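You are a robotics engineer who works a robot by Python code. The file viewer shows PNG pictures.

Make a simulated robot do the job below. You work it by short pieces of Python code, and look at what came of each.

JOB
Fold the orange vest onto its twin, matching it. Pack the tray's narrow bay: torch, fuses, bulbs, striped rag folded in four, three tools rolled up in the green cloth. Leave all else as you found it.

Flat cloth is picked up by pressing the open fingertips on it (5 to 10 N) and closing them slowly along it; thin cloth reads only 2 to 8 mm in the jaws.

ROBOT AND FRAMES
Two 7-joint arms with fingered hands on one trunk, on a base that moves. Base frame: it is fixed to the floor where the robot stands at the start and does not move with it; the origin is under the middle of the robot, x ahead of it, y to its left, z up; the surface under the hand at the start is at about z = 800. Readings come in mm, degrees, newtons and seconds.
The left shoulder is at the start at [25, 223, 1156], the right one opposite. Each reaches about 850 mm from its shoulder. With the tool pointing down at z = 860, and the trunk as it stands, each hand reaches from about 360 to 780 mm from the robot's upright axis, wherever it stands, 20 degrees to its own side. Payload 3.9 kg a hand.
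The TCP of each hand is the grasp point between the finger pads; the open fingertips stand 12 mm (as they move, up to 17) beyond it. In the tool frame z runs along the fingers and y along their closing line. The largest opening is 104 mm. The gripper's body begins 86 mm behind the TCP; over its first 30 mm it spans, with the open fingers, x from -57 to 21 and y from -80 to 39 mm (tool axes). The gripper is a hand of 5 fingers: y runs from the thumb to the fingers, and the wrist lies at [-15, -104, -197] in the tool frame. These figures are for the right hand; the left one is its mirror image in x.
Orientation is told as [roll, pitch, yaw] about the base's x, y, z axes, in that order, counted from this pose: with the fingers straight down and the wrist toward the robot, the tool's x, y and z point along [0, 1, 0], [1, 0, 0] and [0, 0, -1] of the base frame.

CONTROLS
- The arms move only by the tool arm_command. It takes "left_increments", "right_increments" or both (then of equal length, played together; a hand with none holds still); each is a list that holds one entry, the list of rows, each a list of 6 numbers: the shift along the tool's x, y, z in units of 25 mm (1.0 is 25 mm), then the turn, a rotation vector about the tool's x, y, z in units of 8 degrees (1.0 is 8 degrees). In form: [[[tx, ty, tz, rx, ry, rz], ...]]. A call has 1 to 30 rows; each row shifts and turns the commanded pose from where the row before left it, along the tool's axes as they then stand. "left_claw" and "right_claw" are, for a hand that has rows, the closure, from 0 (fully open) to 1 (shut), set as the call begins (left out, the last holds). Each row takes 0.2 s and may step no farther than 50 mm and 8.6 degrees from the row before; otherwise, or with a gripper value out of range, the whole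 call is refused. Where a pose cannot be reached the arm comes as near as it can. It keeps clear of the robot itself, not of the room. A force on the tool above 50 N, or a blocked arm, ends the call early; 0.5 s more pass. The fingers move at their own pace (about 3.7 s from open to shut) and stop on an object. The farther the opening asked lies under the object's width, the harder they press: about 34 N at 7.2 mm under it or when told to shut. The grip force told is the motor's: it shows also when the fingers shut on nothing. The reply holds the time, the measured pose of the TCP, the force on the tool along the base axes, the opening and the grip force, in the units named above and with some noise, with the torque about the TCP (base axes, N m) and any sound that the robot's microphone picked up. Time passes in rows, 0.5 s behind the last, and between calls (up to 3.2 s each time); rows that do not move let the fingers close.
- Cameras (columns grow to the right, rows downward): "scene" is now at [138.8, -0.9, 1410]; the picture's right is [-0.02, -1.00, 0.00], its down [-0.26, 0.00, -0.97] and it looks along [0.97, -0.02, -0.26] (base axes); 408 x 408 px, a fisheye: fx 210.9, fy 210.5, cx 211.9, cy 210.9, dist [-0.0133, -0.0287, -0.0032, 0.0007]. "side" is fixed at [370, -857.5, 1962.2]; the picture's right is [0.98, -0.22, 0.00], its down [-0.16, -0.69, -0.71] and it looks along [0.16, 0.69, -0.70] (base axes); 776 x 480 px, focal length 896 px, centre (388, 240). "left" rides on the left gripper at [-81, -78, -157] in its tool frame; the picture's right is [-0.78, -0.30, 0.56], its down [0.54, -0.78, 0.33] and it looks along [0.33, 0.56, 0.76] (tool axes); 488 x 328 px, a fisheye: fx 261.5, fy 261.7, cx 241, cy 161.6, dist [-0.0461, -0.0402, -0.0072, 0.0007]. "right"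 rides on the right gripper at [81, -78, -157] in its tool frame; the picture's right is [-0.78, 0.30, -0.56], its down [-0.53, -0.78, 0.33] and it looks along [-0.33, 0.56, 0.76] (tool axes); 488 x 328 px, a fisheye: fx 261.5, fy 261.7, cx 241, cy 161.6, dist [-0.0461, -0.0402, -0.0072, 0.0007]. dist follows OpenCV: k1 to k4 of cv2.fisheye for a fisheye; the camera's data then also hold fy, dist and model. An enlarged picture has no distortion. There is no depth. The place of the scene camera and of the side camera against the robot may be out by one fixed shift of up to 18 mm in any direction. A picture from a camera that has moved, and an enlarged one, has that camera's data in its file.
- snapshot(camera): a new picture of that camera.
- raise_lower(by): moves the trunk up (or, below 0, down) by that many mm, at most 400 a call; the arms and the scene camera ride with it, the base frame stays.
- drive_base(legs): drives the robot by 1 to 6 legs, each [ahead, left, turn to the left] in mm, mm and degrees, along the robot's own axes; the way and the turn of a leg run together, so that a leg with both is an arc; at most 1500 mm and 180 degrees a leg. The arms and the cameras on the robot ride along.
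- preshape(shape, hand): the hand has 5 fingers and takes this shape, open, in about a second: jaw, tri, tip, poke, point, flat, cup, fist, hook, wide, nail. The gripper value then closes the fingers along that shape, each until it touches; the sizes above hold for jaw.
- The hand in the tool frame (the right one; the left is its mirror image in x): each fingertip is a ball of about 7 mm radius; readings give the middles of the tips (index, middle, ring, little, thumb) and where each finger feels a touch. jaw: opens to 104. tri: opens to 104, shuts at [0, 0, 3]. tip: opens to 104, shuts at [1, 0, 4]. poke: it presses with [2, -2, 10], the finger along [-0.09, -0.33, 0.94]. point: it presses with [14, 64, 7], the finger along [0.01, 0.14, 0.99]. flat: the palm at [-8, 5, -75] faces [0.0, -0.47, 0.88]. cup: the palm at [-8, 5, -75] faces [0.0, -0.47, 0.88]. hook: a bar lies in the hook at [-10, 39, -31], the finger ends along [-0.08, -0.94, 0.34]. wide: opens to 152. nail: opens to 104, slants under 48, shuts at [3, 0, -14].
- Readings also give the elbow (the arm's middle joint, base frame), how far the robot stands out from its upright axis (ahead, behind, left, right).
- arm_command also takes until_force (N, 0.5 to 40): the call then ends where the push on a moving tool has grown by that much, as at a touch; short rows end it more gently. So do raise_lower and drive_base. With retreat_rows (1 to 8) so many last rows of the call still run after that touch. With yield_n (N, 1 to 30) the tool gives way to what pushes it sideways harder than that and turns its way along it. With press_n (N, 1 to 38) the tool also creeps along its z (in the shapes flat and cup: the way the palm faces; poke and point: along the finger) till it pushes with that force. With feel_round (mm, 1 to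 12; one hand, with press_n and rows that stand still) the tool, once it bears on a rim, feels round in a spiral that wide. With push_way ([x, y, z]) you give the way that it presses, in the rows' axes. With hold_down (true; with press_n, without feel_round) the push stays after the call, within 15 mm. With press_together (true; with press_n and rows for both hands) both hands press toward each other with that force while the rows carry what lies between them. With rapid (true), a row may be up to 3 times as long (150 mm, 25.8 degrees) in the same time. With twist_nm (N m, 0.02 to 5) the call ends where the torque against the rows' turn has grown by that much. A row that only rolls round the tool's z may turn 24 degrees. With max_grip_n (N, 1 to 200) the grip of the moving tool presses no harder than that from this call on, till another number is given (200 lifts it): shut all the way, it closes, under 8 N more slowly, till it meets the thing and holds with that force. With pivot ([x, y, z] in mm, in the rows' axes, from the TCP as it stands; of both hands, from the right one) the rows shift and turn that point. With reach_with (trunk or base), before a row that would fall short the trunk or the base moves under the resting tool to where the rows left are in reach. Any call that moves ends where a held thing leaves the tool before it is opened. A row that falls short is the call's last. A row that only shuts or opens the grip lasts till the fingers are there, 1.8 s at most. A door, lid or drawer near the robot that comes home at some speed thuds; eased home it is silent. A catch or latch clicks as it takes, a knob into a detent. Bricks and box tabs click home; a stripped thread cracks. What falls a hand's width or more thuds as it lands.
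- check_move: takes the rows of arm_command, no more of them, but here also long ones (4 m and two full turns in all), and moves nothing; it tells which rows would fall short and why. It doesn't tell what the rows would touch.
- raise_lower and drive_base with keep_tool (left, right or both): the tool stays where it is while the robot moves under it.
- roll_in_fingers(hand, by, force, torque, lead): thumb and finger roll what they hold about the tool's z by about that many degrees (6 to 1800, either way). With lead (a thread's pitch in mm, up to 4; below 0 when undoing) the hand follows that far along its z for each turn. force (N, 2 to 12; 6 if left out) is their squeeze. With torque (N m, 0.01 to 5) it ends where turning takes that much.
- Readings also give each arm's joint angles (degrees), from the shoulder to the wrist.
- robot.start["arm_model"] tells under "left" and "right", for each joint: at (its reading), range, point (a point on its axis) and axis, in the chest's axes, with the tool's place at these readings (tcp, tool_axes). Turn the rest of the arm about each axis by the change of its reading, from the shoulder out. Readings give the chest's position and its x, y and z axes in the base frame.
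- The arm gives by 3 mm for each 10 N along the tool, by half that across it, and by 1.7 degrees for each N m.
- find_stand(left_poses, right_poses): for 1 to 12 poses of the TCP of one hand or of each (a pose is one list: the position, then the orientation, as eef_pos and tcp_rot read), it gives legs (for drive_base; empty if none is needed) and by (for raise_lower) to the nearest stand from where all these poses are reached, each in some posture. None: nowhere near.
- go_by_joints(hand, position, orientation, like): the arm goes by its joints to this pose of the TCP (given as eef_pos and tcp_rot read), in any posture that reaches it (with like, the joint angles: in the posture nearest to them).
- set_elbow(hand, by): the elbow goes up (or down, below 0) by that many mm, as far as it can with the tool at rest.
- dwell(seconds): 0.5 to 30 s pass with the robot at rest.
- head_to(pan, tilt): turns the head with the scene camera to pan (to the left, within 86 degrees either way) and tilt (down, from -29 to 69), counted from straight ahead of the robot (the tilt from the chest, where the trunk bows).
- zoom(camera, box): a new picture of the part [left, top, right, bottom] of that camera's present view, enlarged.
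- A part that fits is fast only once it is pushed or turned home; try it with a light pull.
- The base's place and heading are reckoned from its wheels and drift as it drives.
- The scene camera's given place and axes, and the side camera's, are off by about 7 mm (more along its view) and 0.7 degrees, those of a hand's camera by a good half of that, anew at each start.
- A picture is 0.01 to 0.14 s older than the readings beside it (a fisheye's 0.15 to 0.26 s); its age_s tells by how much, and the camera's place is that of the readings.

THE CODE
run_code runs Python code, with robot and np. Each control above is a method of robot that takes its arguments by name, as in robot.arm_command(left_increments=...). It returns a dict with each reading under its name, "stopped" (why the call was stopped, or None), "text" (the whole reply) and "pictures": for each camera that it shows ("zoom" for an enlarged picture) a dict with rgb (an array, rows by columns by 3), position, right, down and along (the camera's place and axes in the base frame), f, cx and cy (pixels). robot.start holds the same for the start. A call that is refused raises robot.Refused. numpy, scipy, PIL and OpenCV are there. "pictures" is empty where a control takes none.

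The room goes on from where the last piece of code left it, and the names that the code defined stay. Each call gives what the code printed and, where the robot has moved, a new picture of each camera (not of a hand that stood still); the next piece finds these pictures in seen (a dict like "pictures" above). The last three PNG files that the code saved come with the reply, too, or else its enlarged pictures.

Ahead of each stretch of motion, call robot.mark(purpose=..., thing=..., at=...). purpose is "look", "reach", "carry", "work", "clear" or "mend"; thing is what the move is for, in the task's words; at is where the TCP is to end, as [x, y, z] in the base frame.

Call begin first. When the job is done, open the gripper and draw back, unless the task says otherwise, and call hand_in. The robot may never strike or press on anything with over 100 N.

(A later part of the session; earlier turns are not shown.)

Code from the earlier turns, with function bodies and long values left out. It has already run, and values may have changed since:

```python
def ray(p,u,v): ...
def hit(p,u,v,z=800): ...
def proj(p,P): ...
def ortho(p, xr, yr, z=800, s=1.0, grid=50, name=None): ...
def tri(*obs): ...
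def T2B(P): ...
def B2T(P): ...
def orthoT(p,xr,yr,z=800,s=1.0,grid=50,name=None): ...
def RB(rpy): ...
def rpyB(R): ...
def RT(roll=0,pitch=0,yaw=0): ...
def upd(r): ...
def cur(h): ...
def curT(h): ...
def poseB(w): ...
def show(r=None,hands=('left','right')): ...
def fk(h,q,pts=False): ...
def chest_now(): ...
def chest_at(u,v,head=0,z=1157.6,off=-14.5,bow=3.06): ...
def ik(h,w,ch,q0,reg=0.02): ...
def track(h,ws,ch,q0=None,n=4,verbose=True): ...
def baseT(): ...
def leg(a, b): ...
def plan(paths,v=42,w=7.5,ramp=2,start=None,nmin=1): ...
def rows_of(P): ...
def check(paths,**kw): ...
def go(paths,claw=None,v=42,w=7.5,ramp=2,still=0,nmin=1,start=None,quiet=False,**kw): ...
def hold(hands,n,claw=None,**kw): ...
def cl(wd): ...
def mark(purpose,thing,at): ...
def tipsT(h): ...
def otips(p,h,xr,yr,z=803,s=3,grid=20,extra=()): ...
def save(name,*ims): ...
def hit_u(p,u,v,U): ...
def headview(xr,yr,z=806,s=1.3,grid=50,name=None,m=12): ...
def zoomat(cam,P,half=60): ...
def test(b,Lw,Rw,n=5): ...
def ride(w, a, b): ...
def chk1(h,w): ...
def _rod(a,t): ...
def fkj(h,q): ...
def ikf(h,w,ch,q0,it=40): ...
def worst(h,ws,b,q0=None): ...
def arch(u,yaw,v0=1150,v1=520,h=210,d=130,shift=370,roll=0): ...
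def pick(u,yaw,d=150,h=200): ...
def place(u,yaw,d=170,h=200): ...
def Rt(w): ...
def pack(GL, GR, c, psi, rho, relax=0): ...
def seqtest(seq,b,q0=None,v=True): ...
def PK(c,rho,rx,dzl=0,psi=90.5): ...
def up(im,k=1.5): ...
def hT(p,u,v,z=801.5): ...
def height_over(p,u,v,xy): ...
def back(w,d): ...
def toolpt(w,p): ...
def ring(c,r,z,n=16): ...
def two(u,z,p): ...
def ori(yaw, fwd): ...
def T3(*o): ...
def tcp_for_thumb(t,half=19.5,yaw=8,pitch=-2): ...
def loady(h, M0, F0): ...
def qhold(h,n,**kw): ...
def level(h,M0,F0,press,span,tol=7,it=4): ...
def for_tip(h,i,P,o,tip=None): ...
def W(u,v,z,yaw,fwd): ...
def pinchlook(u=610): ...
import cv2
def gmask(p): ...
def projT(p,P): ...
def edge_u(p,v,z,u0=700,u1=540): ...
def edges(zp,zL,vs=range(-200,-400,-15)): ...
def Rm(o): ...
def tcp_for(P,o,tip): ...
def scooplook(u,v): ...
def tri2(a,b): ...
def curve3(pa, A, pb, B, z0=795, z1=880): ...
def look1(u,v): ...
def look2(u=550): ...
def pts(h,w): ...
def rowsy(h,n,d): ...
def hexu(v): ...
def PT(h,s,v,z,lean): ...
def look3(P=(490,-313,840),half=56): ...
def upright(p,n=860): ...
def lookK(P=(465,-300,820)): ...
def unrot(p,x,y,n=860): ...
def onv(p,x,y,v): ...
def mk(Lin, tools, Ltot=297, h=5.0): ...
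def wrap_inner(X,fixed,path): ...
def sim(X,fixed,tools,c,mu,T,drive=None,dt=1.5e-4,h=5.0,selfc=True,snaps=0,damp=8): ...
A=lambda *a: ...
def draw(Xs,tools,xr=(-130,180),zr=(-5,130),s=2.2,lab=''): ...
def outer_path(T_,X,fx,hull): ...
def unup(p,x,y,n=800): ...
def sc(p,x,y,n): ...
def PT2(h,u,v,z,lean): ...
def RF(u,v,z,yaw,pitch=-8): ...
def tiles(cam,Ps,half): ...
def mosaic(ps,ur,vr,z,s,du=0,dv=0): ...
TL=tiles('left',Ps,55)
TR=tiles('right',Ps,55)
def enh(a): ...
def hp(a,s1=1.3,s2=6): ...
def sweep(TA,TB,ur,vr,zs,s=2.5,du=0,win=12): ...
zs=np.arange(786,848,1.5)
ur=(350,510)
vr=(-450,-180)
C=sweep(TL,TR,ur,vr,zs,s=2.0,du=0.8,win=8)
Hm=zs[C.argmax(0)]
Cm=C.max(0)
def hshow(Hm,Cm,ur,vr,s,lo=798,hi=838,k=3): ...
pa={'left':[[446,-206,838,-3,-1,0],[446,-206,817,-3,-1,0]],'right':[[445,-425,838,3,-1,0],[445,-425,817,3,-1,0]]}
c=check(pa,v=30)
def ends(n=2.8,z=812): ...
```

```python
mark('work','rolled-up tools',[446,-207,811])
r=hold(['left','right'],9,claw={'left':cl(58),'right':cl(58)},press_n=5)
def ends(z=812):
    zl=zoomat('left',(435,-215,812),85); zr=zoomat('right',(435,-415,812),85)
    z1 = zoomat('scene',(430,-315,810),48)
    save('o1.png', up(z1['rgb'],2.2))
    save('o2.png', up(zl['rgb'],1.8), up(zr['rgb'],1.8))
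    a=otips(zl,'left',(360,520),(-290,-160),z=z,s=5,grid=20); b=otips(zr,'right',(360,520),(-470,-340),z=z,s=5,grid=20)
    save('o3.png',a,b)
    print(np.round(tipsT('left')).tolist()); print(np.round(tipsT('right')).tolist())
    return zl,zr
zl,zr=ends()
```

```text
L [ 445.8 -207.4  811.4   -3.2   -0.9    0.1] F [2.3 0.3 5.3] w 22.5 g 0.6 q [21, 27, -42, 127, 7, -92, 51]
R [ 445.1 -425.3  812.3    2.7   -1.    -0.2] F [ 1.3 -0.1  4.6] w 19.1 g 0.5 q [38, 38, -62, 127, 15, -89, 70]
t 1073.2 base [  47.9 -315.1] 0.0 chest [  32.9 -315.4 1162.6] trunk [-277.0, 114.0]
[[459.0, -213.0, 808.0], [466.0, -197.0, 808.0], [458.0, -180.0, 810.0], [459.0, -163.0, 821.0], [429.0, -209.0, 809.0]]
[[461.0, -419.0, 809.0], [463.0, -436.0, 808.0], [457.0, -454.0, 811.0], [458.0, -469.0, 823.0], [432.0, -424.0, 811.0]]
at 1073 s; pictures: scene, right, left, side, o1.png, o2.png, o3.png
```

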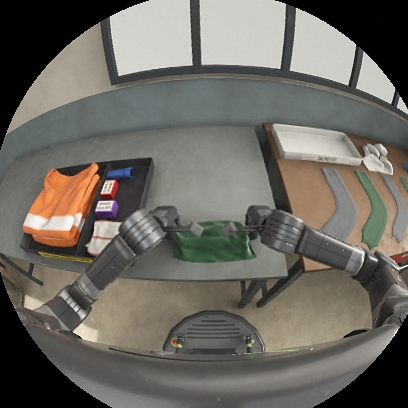

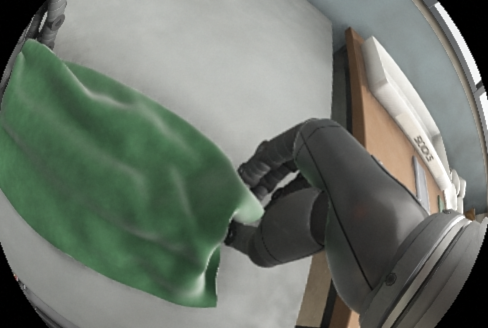

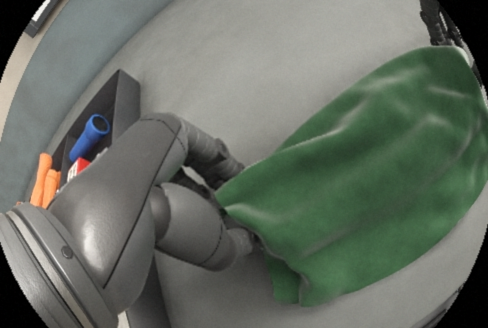

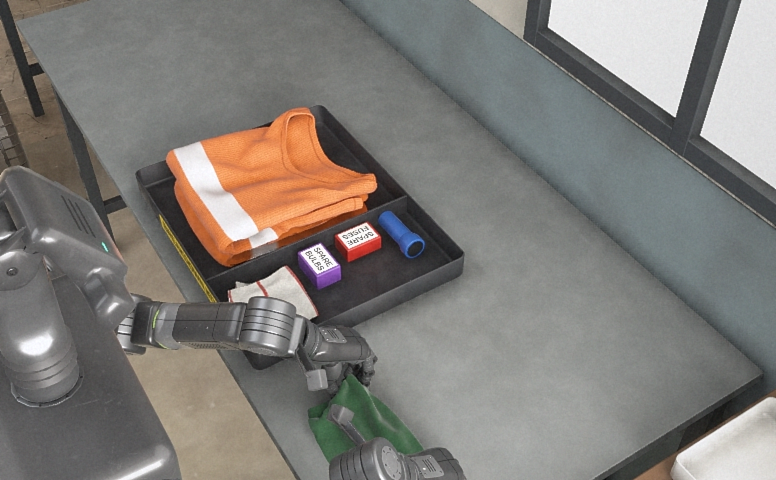

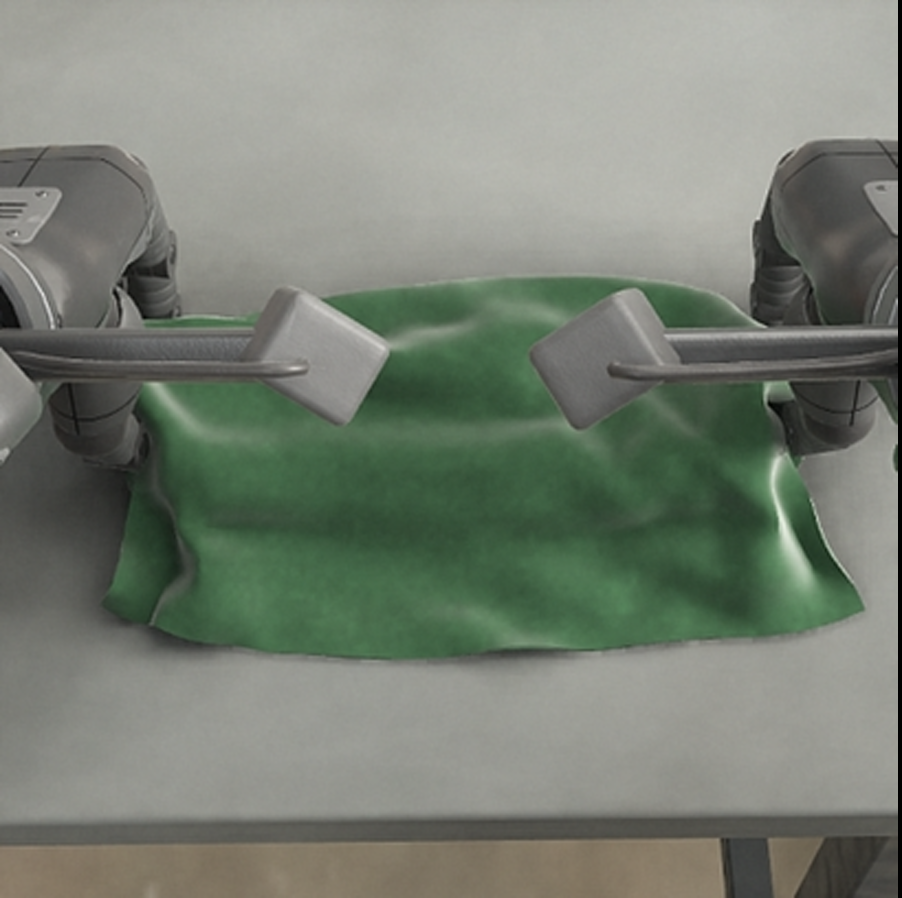

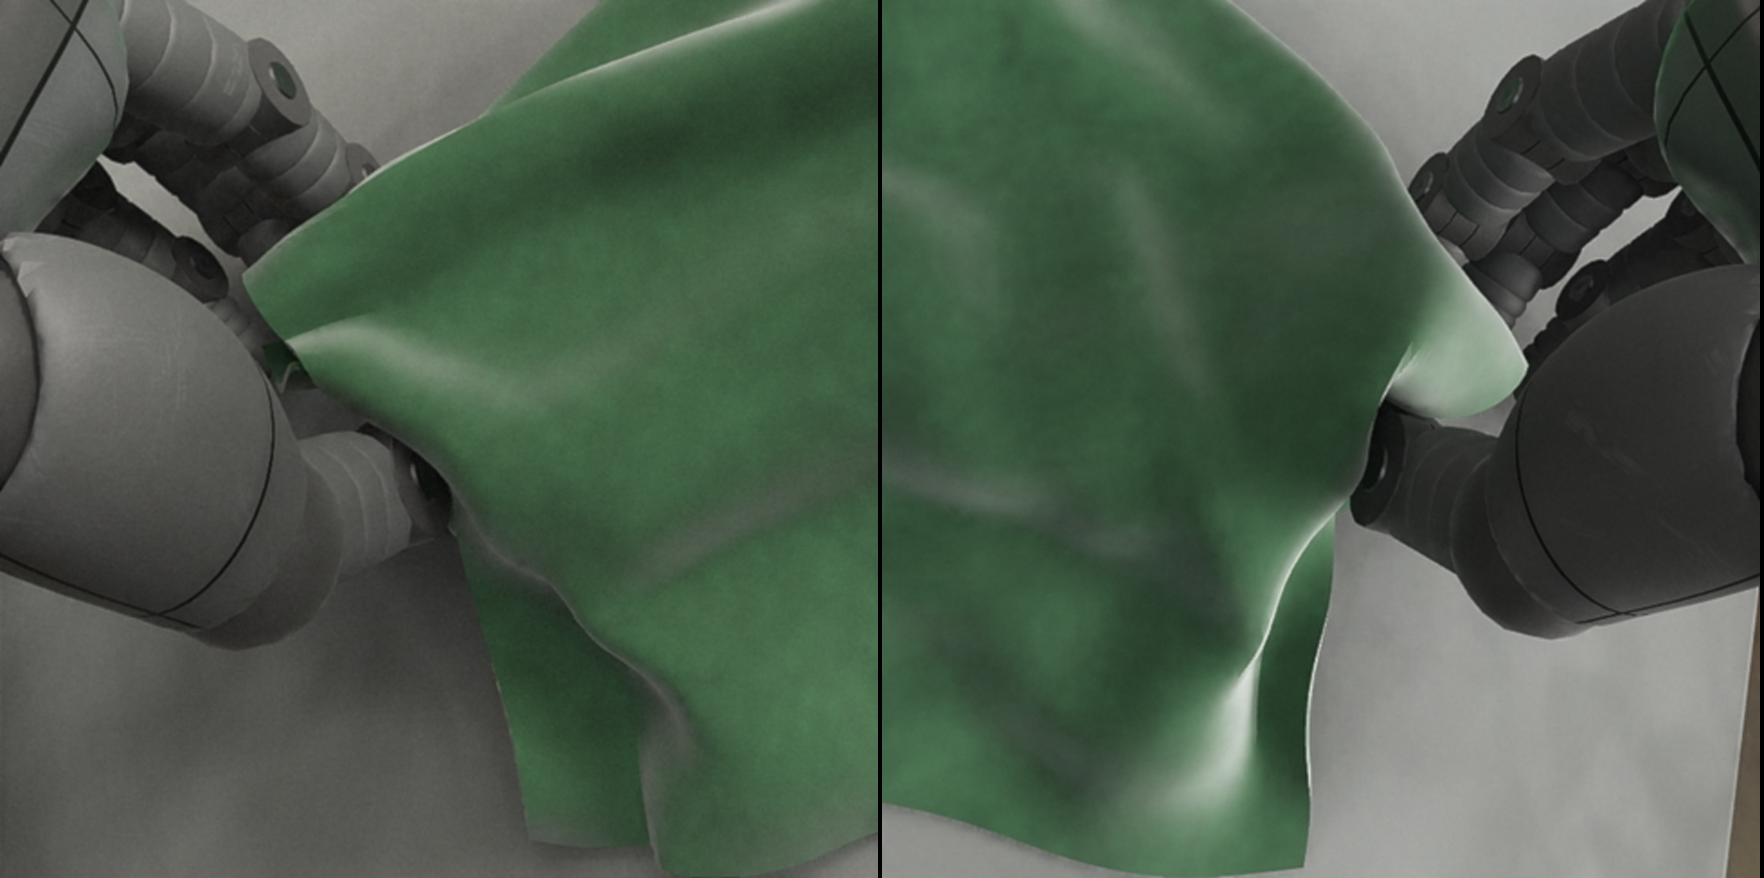

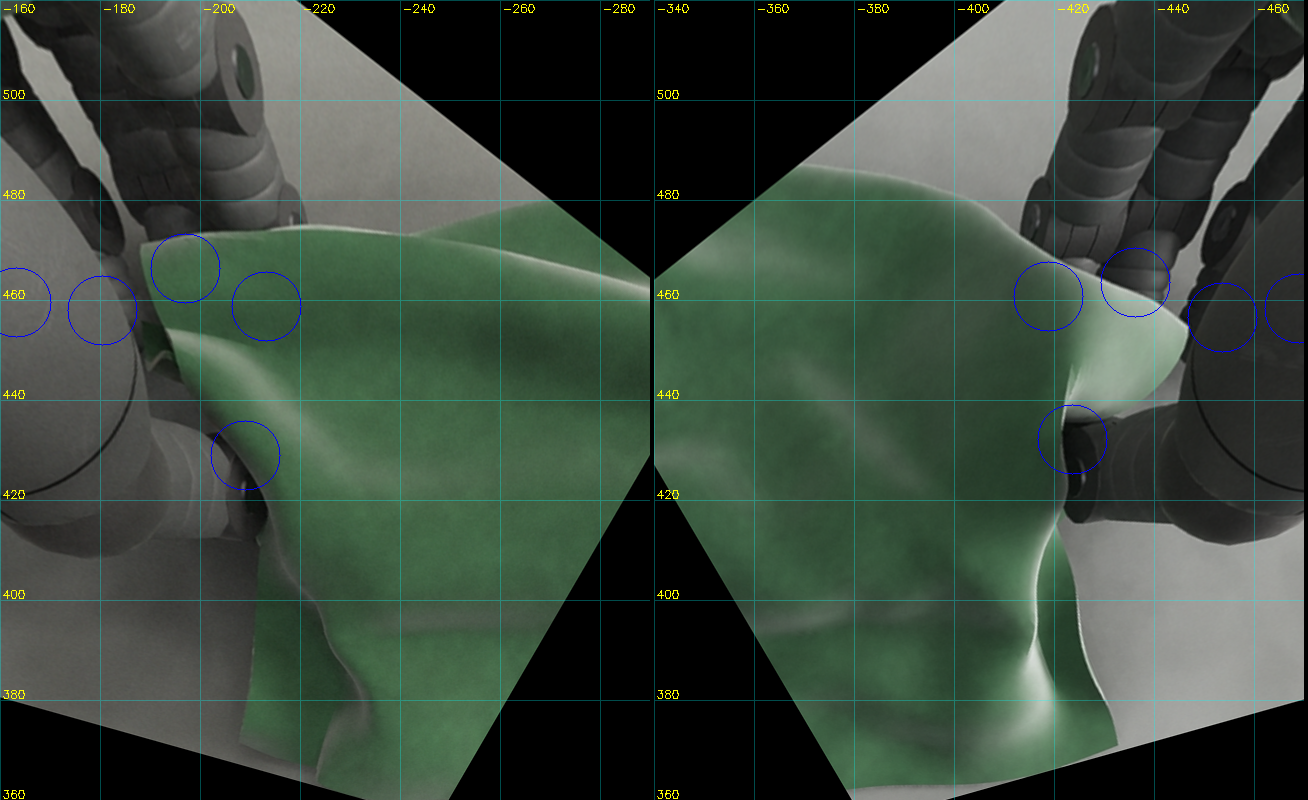

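```python
zs1=zoomat('scene',(430,-205,810),16); zs2=zoomat('scene',(430,-425,810),16)
def gam(a,g=0.6): return (255*(a/255.)**g).astype(np.uint8)
save('o1.png',up(gam(zs1['rgb']),2),up(gam(zs2['rgb']),2))
za=zoomat('left',(440,-205,815),35); zb=zoomat('right',(440,-425,815),35)
save('o2.png',up(gam(za['rgb']),1.8),up(gam(zb['rgb']),1.8))
zc=zoomat('side',(435,-215,815),36); zd=zoomat('right',(435,-210,815),30)
save('o3.png',up(gam(zc['rgb']),1.3),up(gam(zd['rgb']),1.3))
```

```text
at 1073 s; pictures: o1.png, o2.png, o3.png
```

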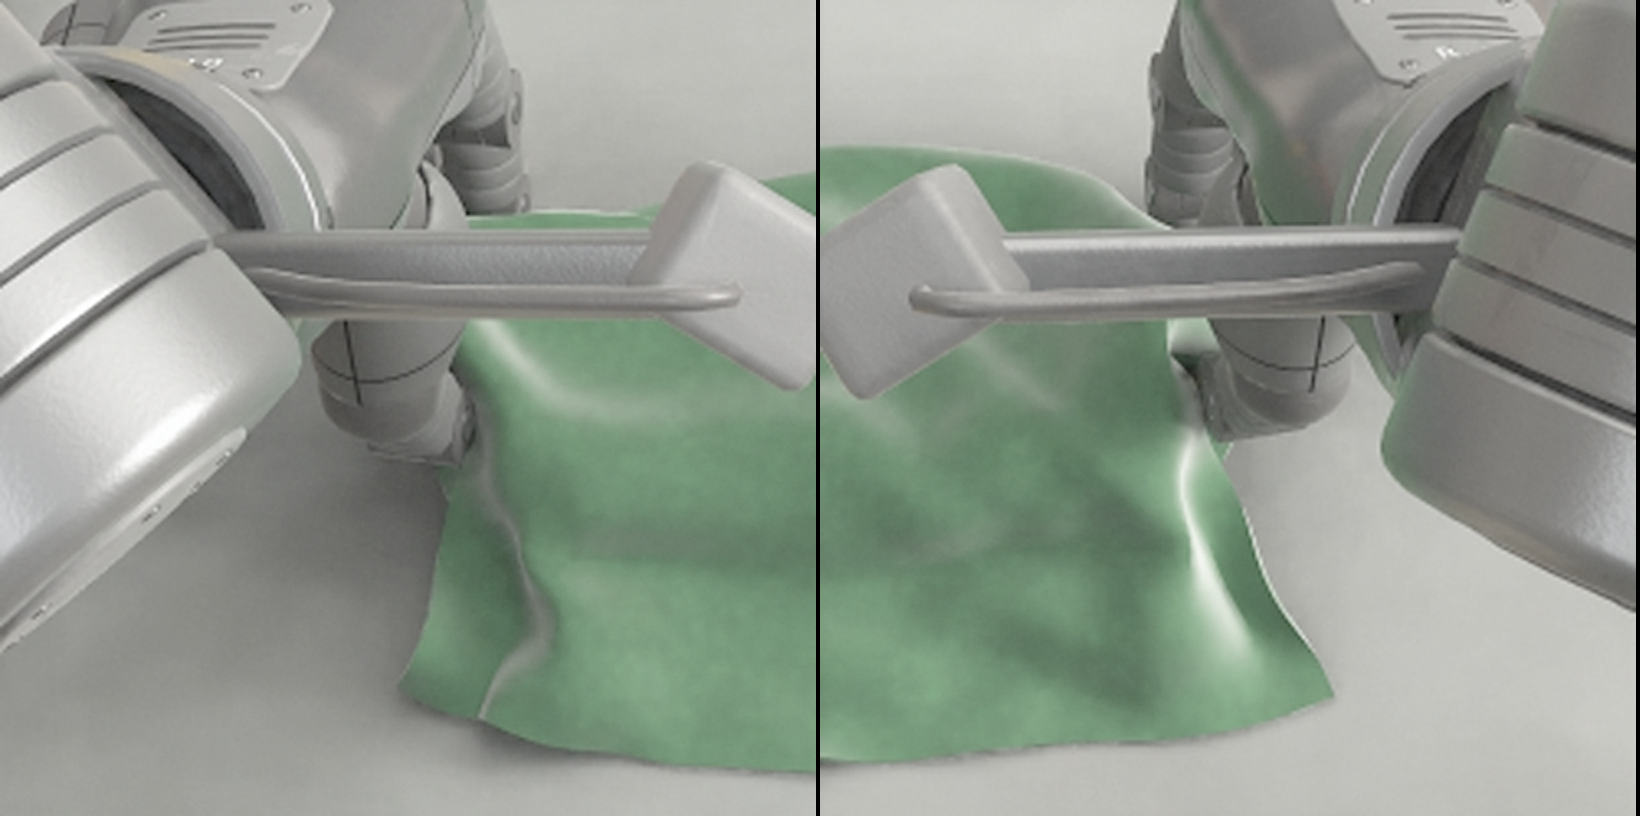

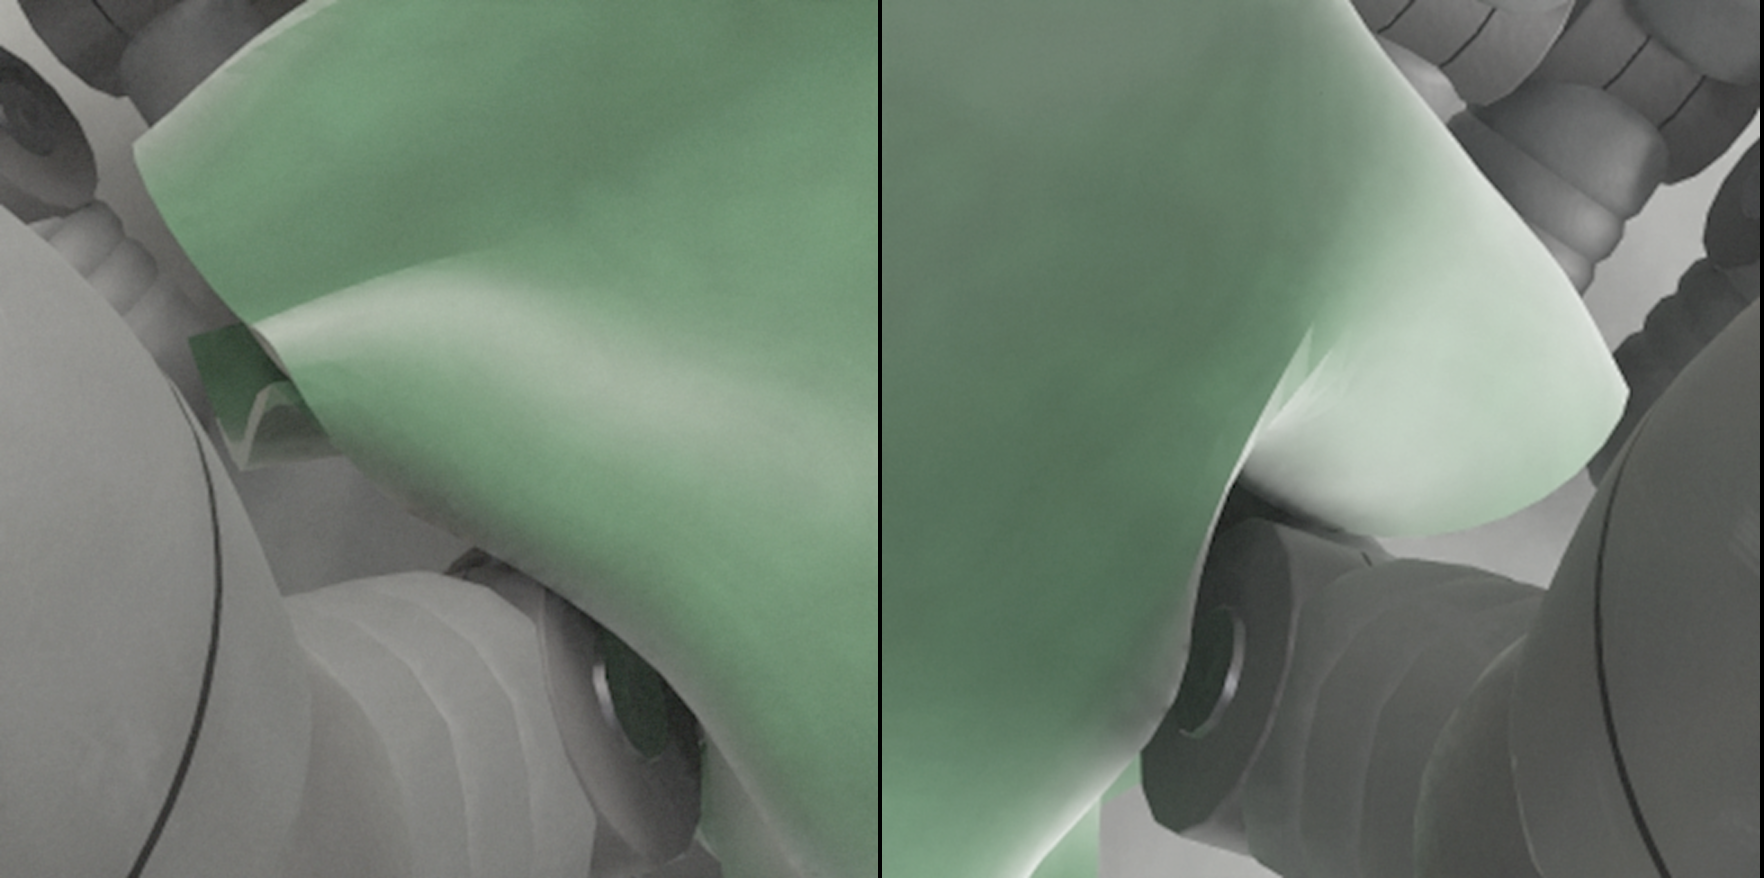

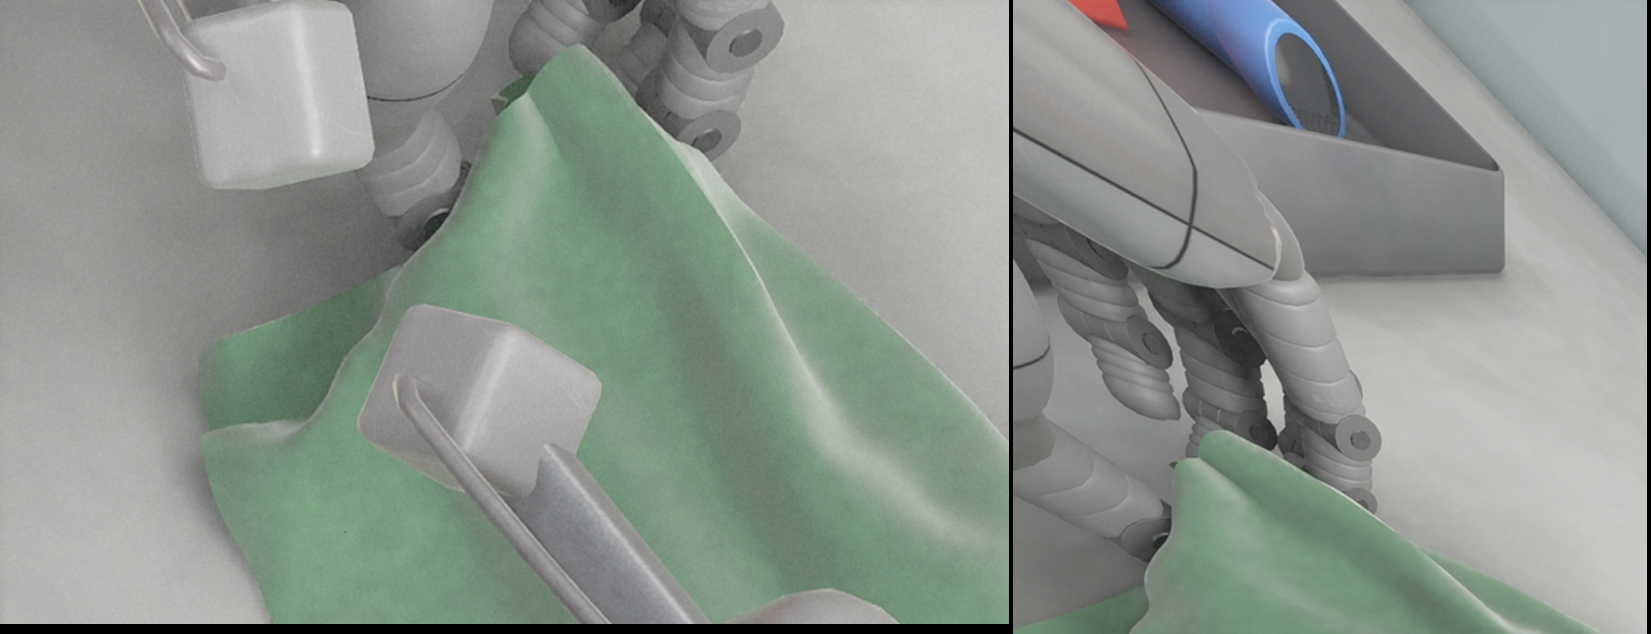

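```python
Ps=[(u,v,815) for u in (395,465) for v in (-215,-265,-315,-365,-415)]
TL=tiles('left',Ps,60); TR=tiles('right',Ps,60)
zs=np.arange(792,858,1.5); ur=(350,510); vr=(-450,-180)
for du in (0,0.8,1.5):
    C=sweep(TL,TR,(390,480),(-390,-240),zs,s=2.0,du=du,win=10); print(du,C.max(0).mean())
```

```text
0 0.7045133
0.8 0.66183805
1.5 0.58377236
at 1073 s; pictures: 2539_zoom.png, 2541_zoom.png, 2543_zoom.png
```

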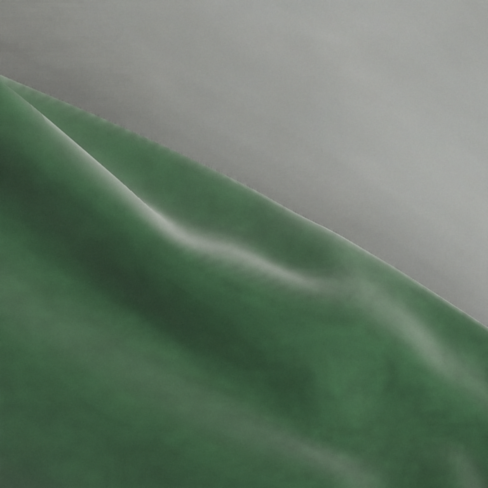

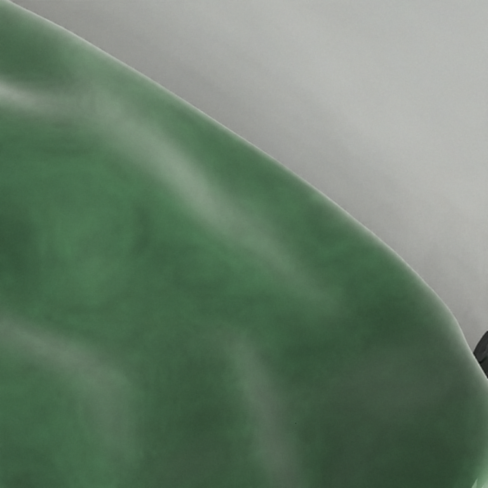

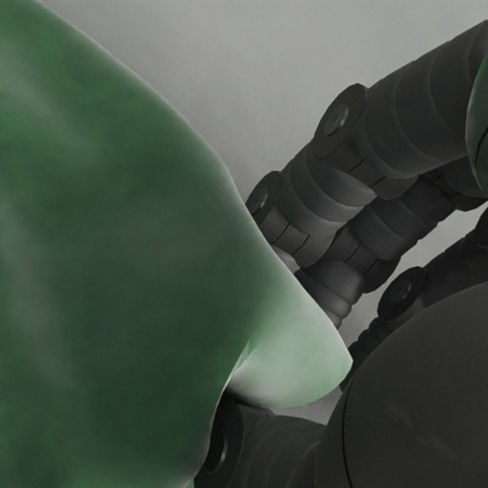

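```python
C=sweep(TL,TR,ur,vr,zs,s=2.0,du=0.1,win=8)
Hm=zs[C.argmax(0)]; Cm=C.max(0)
save('o1.png',hshow(Hm,Cm,ur,vr,2.0,lo=798,hi=846))
print('v:',list(range(-200,-441,-20)))
for u in range(490,359,-10):
    print(u,[int(Hm[int((ur[1]-u)*2),int((vr[1]-v)*2)]) for v in range(-200,-441,-20)])
print(T3((za,243/1.8,468/1.8),(zd,(1172-1013)/1.3,465/1.3)))
print(T3((za,135/1.8,148/1.8),(zd,(1213-1013)/1.3,432/1.3)))
print(T3((za,258/1.8,335/1.8),(zd,(1180-1013)/1.3,463/1.3)))
ze=zoomat('right',(445,-205,820),14); zf=zoomat('left',(440,-425,820),16); zg=zoomat('side',(445,-205,820),14)
save('o2.png',up(gam(ze['rgb']),1.2),up(gam(zf['rgb']),1.2),gam(zg['rgb']))
```

```text
v: [-200, -220, -240, -260, -280, -300, -320, -340, -360, -380, -400, -420, -440]
490 [792, 801, 801, 804, 804, 805, 810, 811, 819, 834, 792, 792, 835]
480 [807, 856, 823, 810, 811, 813, 825, 822, 832, 829, 850, 840, 822]
470 [813, 828, 793, 792, 822, 823, 829, 831, 841, 837, 832, 822, 837]
460 [820, 832, 798, 798, 828, 826, 832, 835, 849, 840, 834, 840, 826]
450 [844, 840, 814, 813, 837, 831, 834, 835, 838, 831, 838, 792, 798]
440 [838, 840, 828, 826, 835, 835, 835, 792, 829, 829, 847, 843, 805]
430 [811, 838, 826, 825, 825, 825, 829, 828, 828, 832, 852, 843, 813]
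420 [823, 834, 828, 826, 825, 825, 828, 829, 829, 837, 852, 846, 814]
410 [837, 852, 831, 826, 825, 826, 829, 832, 831, 838, 841, 837, 814]
400 [825, 817, 825, 823, 819, 822, 823, 825, 831, 834, 793, 837, 838]
390 [826, 856, 822, 808, 841, 807, 814, 816, 831, 828, 826, 802, 792]
380 [792, 801, 853, 807, 804, 805, 807, 813, 814, 819, 820, 805, 844]
370 [792, 807, 801, 852, 802, 802, 807, 810, 810, 814, 799, 802, 792]
360 [802, 808, 834, 801, 792, 820, 856, 831, 831, 819, 804, 808, 792]
(array([ 436.6, -200.3,  831. ]), array([0.2, 0.2]))
(array([ 448.2, -206.9,  843.8]), array([1.4, 1.4]))
(array([ 435.8, -209.3,  840.4]), array([1.8, 1.8]))
at 1073 s; pictures: o1.png, o2.png
```

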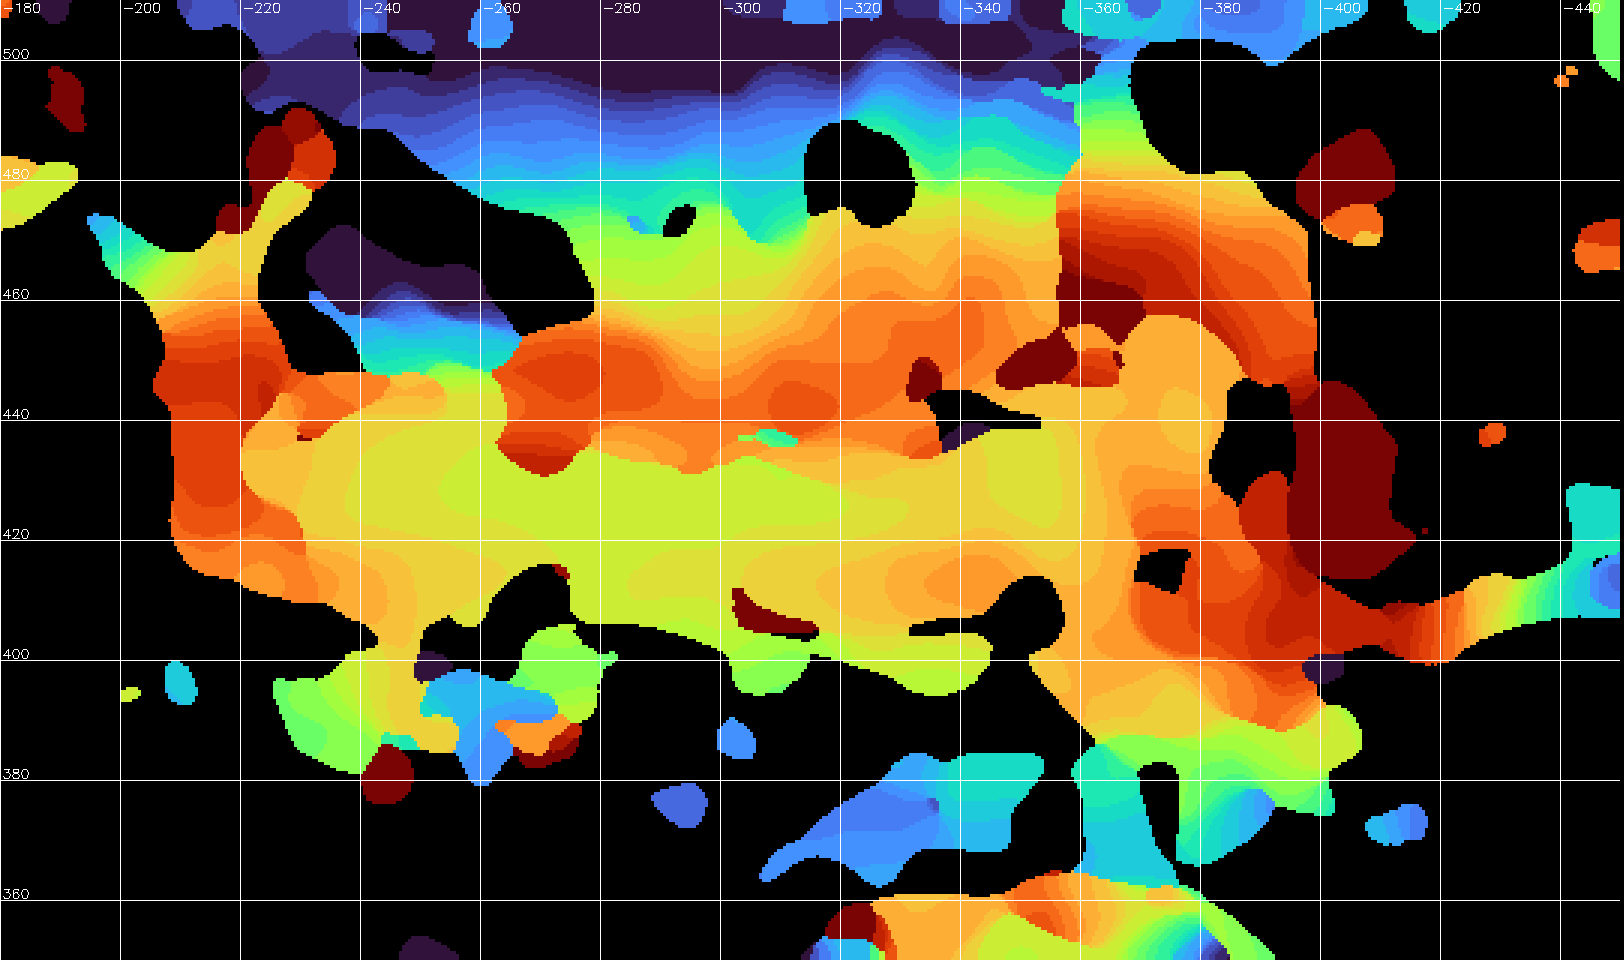

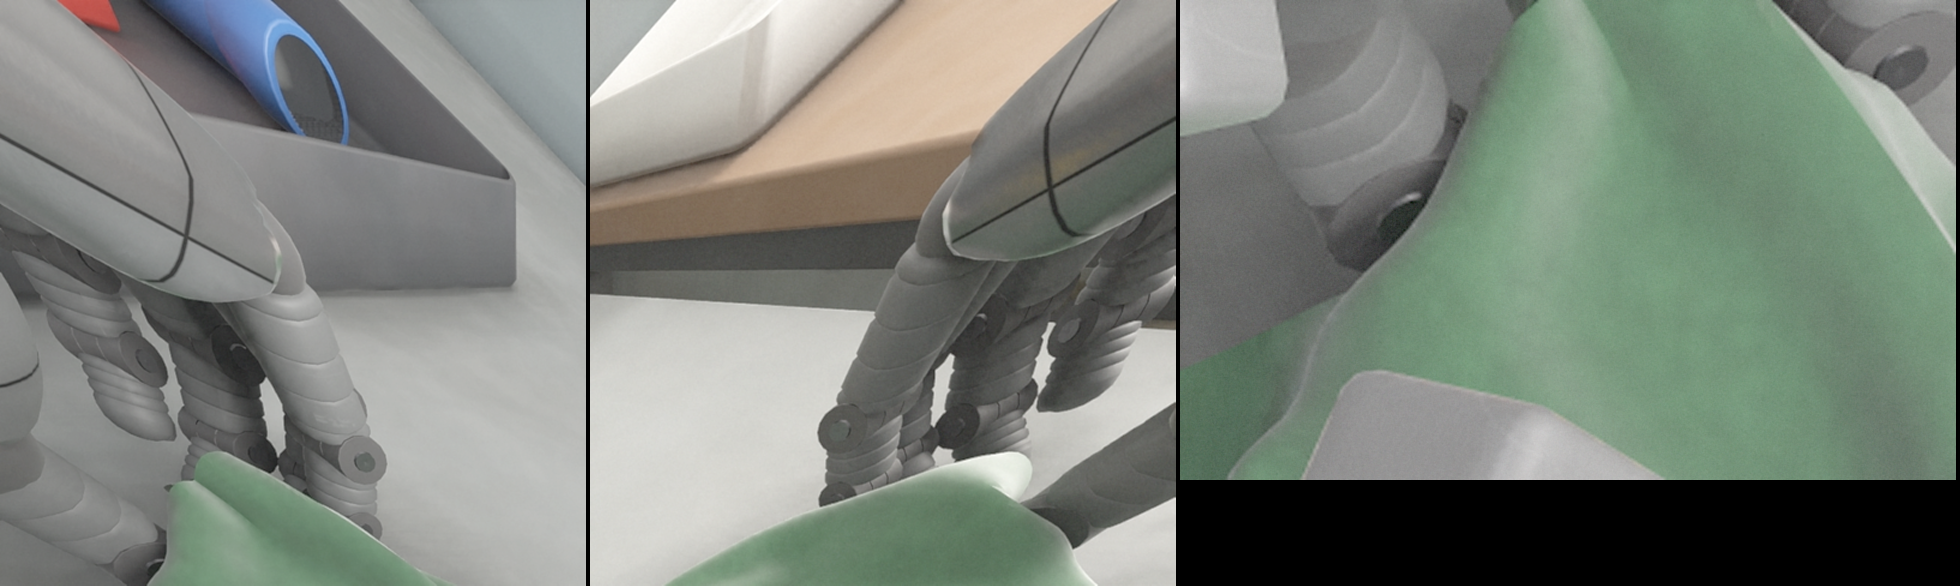

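```python
mark('mend','green cloth',[372,-220,865])
pa={'left':[[446,-205,816,-3,-1,0],[446,-200,835,-5,-2,0],[446,-215,868,-8,-3,0]],'right':[[445,-427,817,3,-1,0],[445,-432,835,5,-2,0],[445,-420,868,8,-3,0]]}
r=go(pa,claw={'left':cl(56),'right':cl(56)},v=9)
b=baseT()
r=upd(robot.drive_base(legs=[leg(b,(b[0]-75,b[1],0))])); show(r)
z1 = zoomat('scene',(430,-315,810),44)
save('o1.png', up(z1['rgb'],2.2))
Ps=[(u,v,812) for u in (385,460) for v in (-205,-260,-315,-370,-425)]
TL=tiles('left',Ps,55); TR=tiles('right',Ps,55)
ur=(335,515); vr=(-455,-175)
a,_=mosaic(TL,ur,vr,812,3.2); b,_=mosaic(TR,ur,vr,812,3.2)
save('o2.png',a.astype(np.uint8),b.astype(np.uint8))
```

```text
L [ 445.7 -215.4  865.5   -7.9   -2.9   -0.3] F [ 0.6 -0.1  0.5] w 55.2 g 0.0 q [24, 26, -38, 133, 12, -97, 51]
R [ 445.6 -420.3  865.8    8.    -2.9    0. ] F [0.1 0.1 0.2] w 55.4 g 0.1 q [40, 40, -56, 133, 21, -90, 70]
t 1075.3 base [  47.9 -315.1] 0.0 chest [  33.4 -315.5 1162.6] trunk [-277.0, 114.0]
L [ 370.8 -215.   865.    -7.9   -2.8   -0.3] F [0.1 0.1 0.6] w 55.2 g 0.0 q [24, 26, -38, 132, 12, -96, 51]
R [ 370.5 -420.2  865.3    8.    -2.8   -0. ] F [0.2 0.2 0.3] w 55.4 g 0.1 q [40, 40, -56, 133, 21, -90, 70]
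t 1077.0 base [ -28.4 -313.3] -0.1 chest [ -41.3 -315.3 1162.6] trunk [-277.0, 114.0]
at 1077 s; pictures: scene, right, left, side, o1.png, o2.png
```

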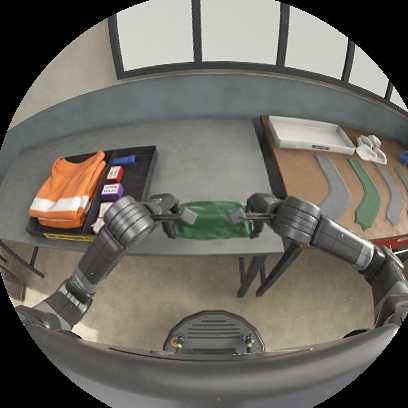

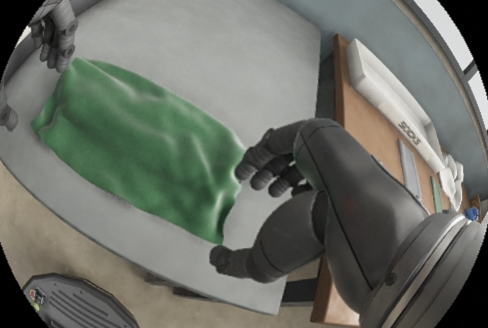

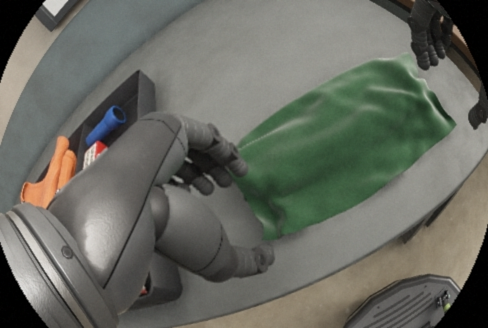

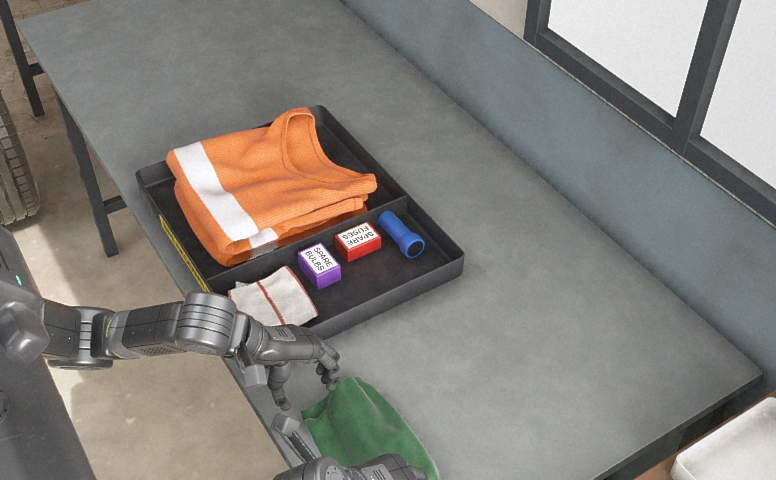

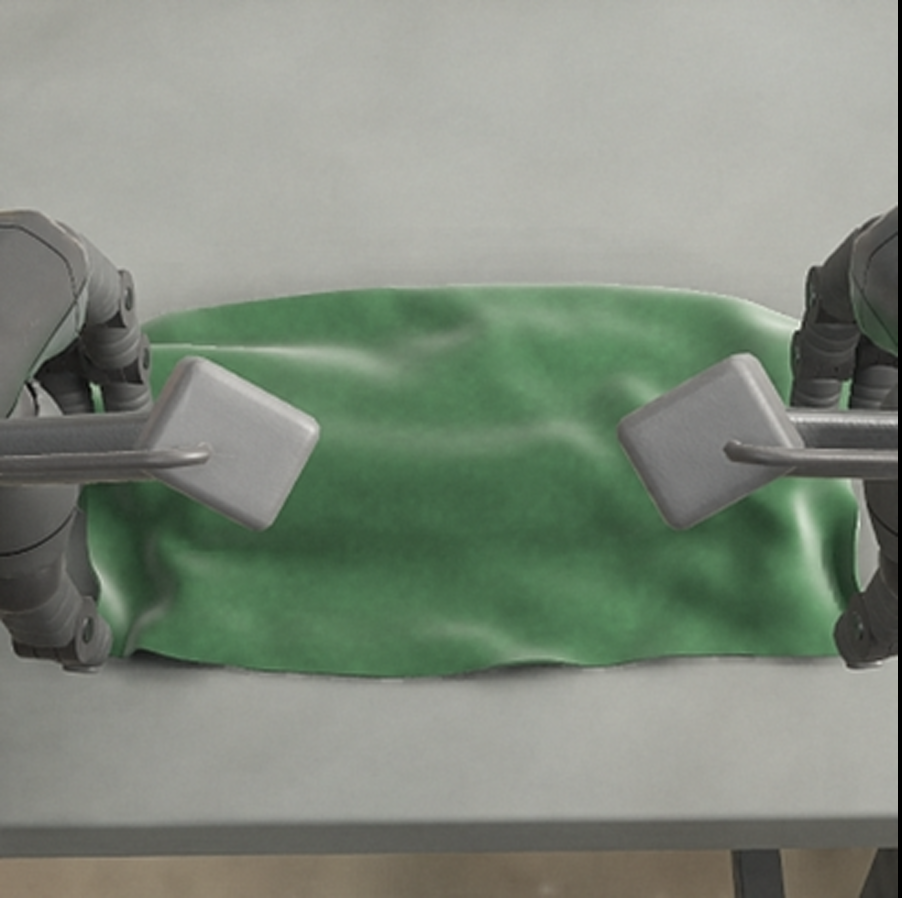

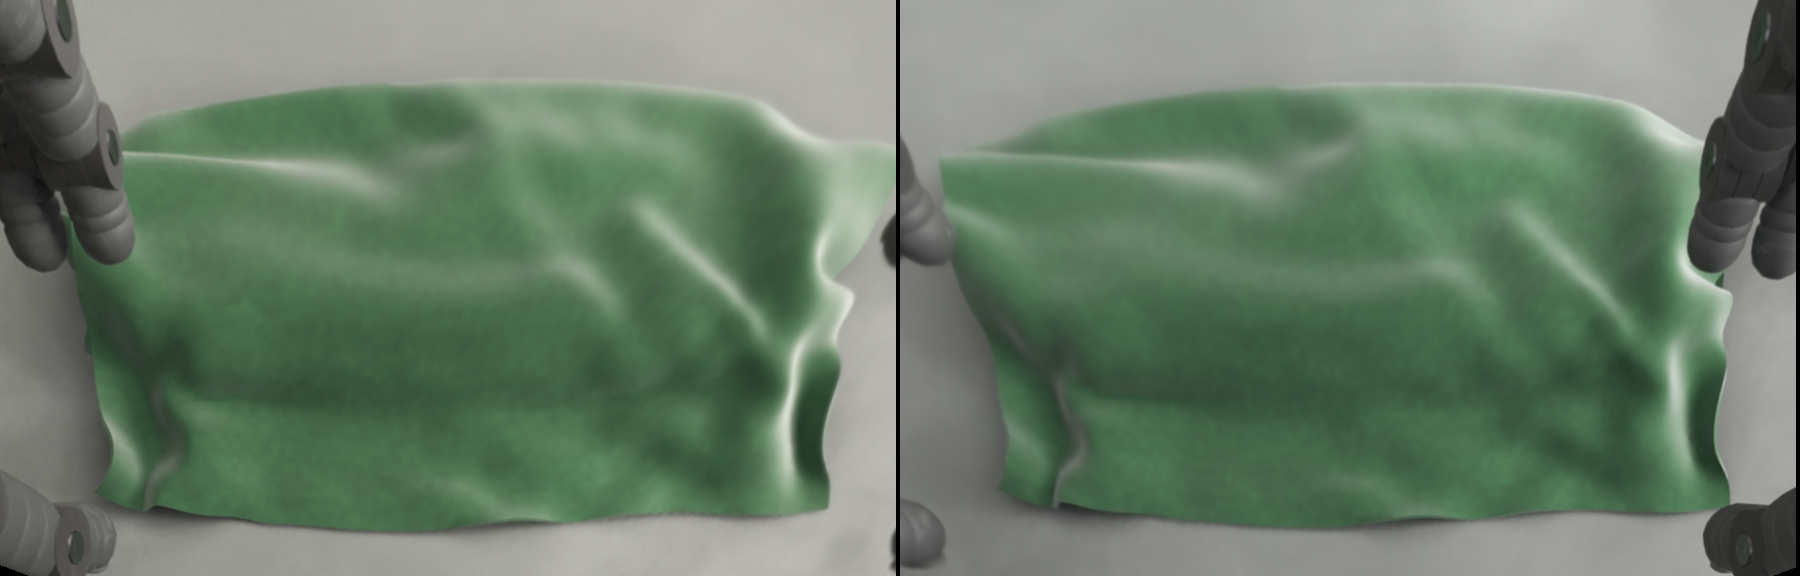

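```python
def hmap(TL,TR,ur,vr,zs=np.arange(792,852,1.5),lo=798,hi=842,win=8,name='o1.png',core=None):
    core=core or ((ur[0]+45,ur[1]-40),(vr[0]+70,vr[1]-70))
    sc_={du:sweep(TL,TR,core[0],core[1],zs[::2],s=2.0,du=du,win=10).max(0).mean() for du in (-0.6,0,0.6,1.2,1.8)}
    du=max(sc_,key=sc_.get); print('du',du,round(float(sc_[du]),2))
    C=sweep(TL,TR,ur,vr,zs,s=2.0,du=du,win=win); Hm=zs[C.argmax(0)]; Cm=C.max(0)
    save(name,hshow(Hm,Cm,ur,vr,2.0,lo=lo,hi=hi))
    vs=list(range(vr[1]-20,vr[0],-20)); print('v: ',vs)
    for u in range(ur[1]-10,ur[0],-10):
        print(u,[int(Hm[int((ur[1]-u)*2),int((vr[1]-v)*2)]) if Cm[int((ur[1]-u)*2),int((vr[1]-v)*2)]>0.55 else 0 for v in vs])
    return Hm,Cm
Hm,Cm=hmap(TL,TR,(340,500),(-450,-180))
zl=zoomat('left',(385,-225,812),70); zr=zoomat('right',(385,-410,812),70)
a=otips(zl,'left',(320,470),(-300,-170),z=807,s=5,grid=20); b=otips(zr,'right',(320,470),(-460,-330),z=807,s=5,grid=20)
save('o2.png',a,b)
zc=zoomat('side',(385,-230,810),36); zd=zoomat('left',(380,-410,810),36); ze=zoomat('right',(380,-220,810),36)
save('o3.png',gam(zc['rgb']),gam(ze['rgb']),gam(zd['rgb']))
```

```text
du 0 0.81
v:  [-200, -220, -240, -260, -280, -300, -320, -340, -360, -380, -400, -420, -440]
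490 [0, 805, 807, 808, 816, 816, 0, 0, 801, 0, 0, 0, 0]
480 [0, 813, 813, 799, 817, 826, 0, 0, 0, 811, 0, 0, 0]
470 [0, 816, 817, 817, 819, 820, 825, 825, 826, 825, 835, 0, 0]
460 [0, 0, 822, 820, 817, 847, 826, 829, 829, 843, 832, 0, 0]
450 [0, 0, 832, 828, 823, 850, 826, 829, 828, 846, 834, 0, 0]
440 [0, 0, 840, 840, 825, 826, 828, 828, 828, 828, 840, 0, 841]
430 [0, 0, 826, 826, 825, 826, 826, 828, 828, 829, 832, 0, 0]
420 [823, 823, 826, 828, 828, 826, 826, 829, 828, 832, 831, 0, 0]
410 [0, 820, 826, 826, 826, 828, 829, 831, 829, 834, 834, 0, 0]
400 [810, 814, 817, 820, 819, 823, 825, 823, 828, 832, 834, 0, 0]
390 [810, 0, 810, 805, 810, 810, 814, 814, 819, 823, 832, 820, 0]
380 [811, 0, 808, 835, 804, 805, 808, 811, 813, 817, 822, 816, 0]
370 [813, 807, 808, 843, 804, 804, 805, 810, 811, 811, 820, 813, 813]
360 [798, 792, 0, 0, 0, 805, 808, 808, 808, 811, 792, 811, 0]
350 [0, 798, 796, 792, 792, 792, 810, 792, 819, 819, 799, 792, 0]
at 1077 s; pictures: o1.png, o2.png, o3.png
```

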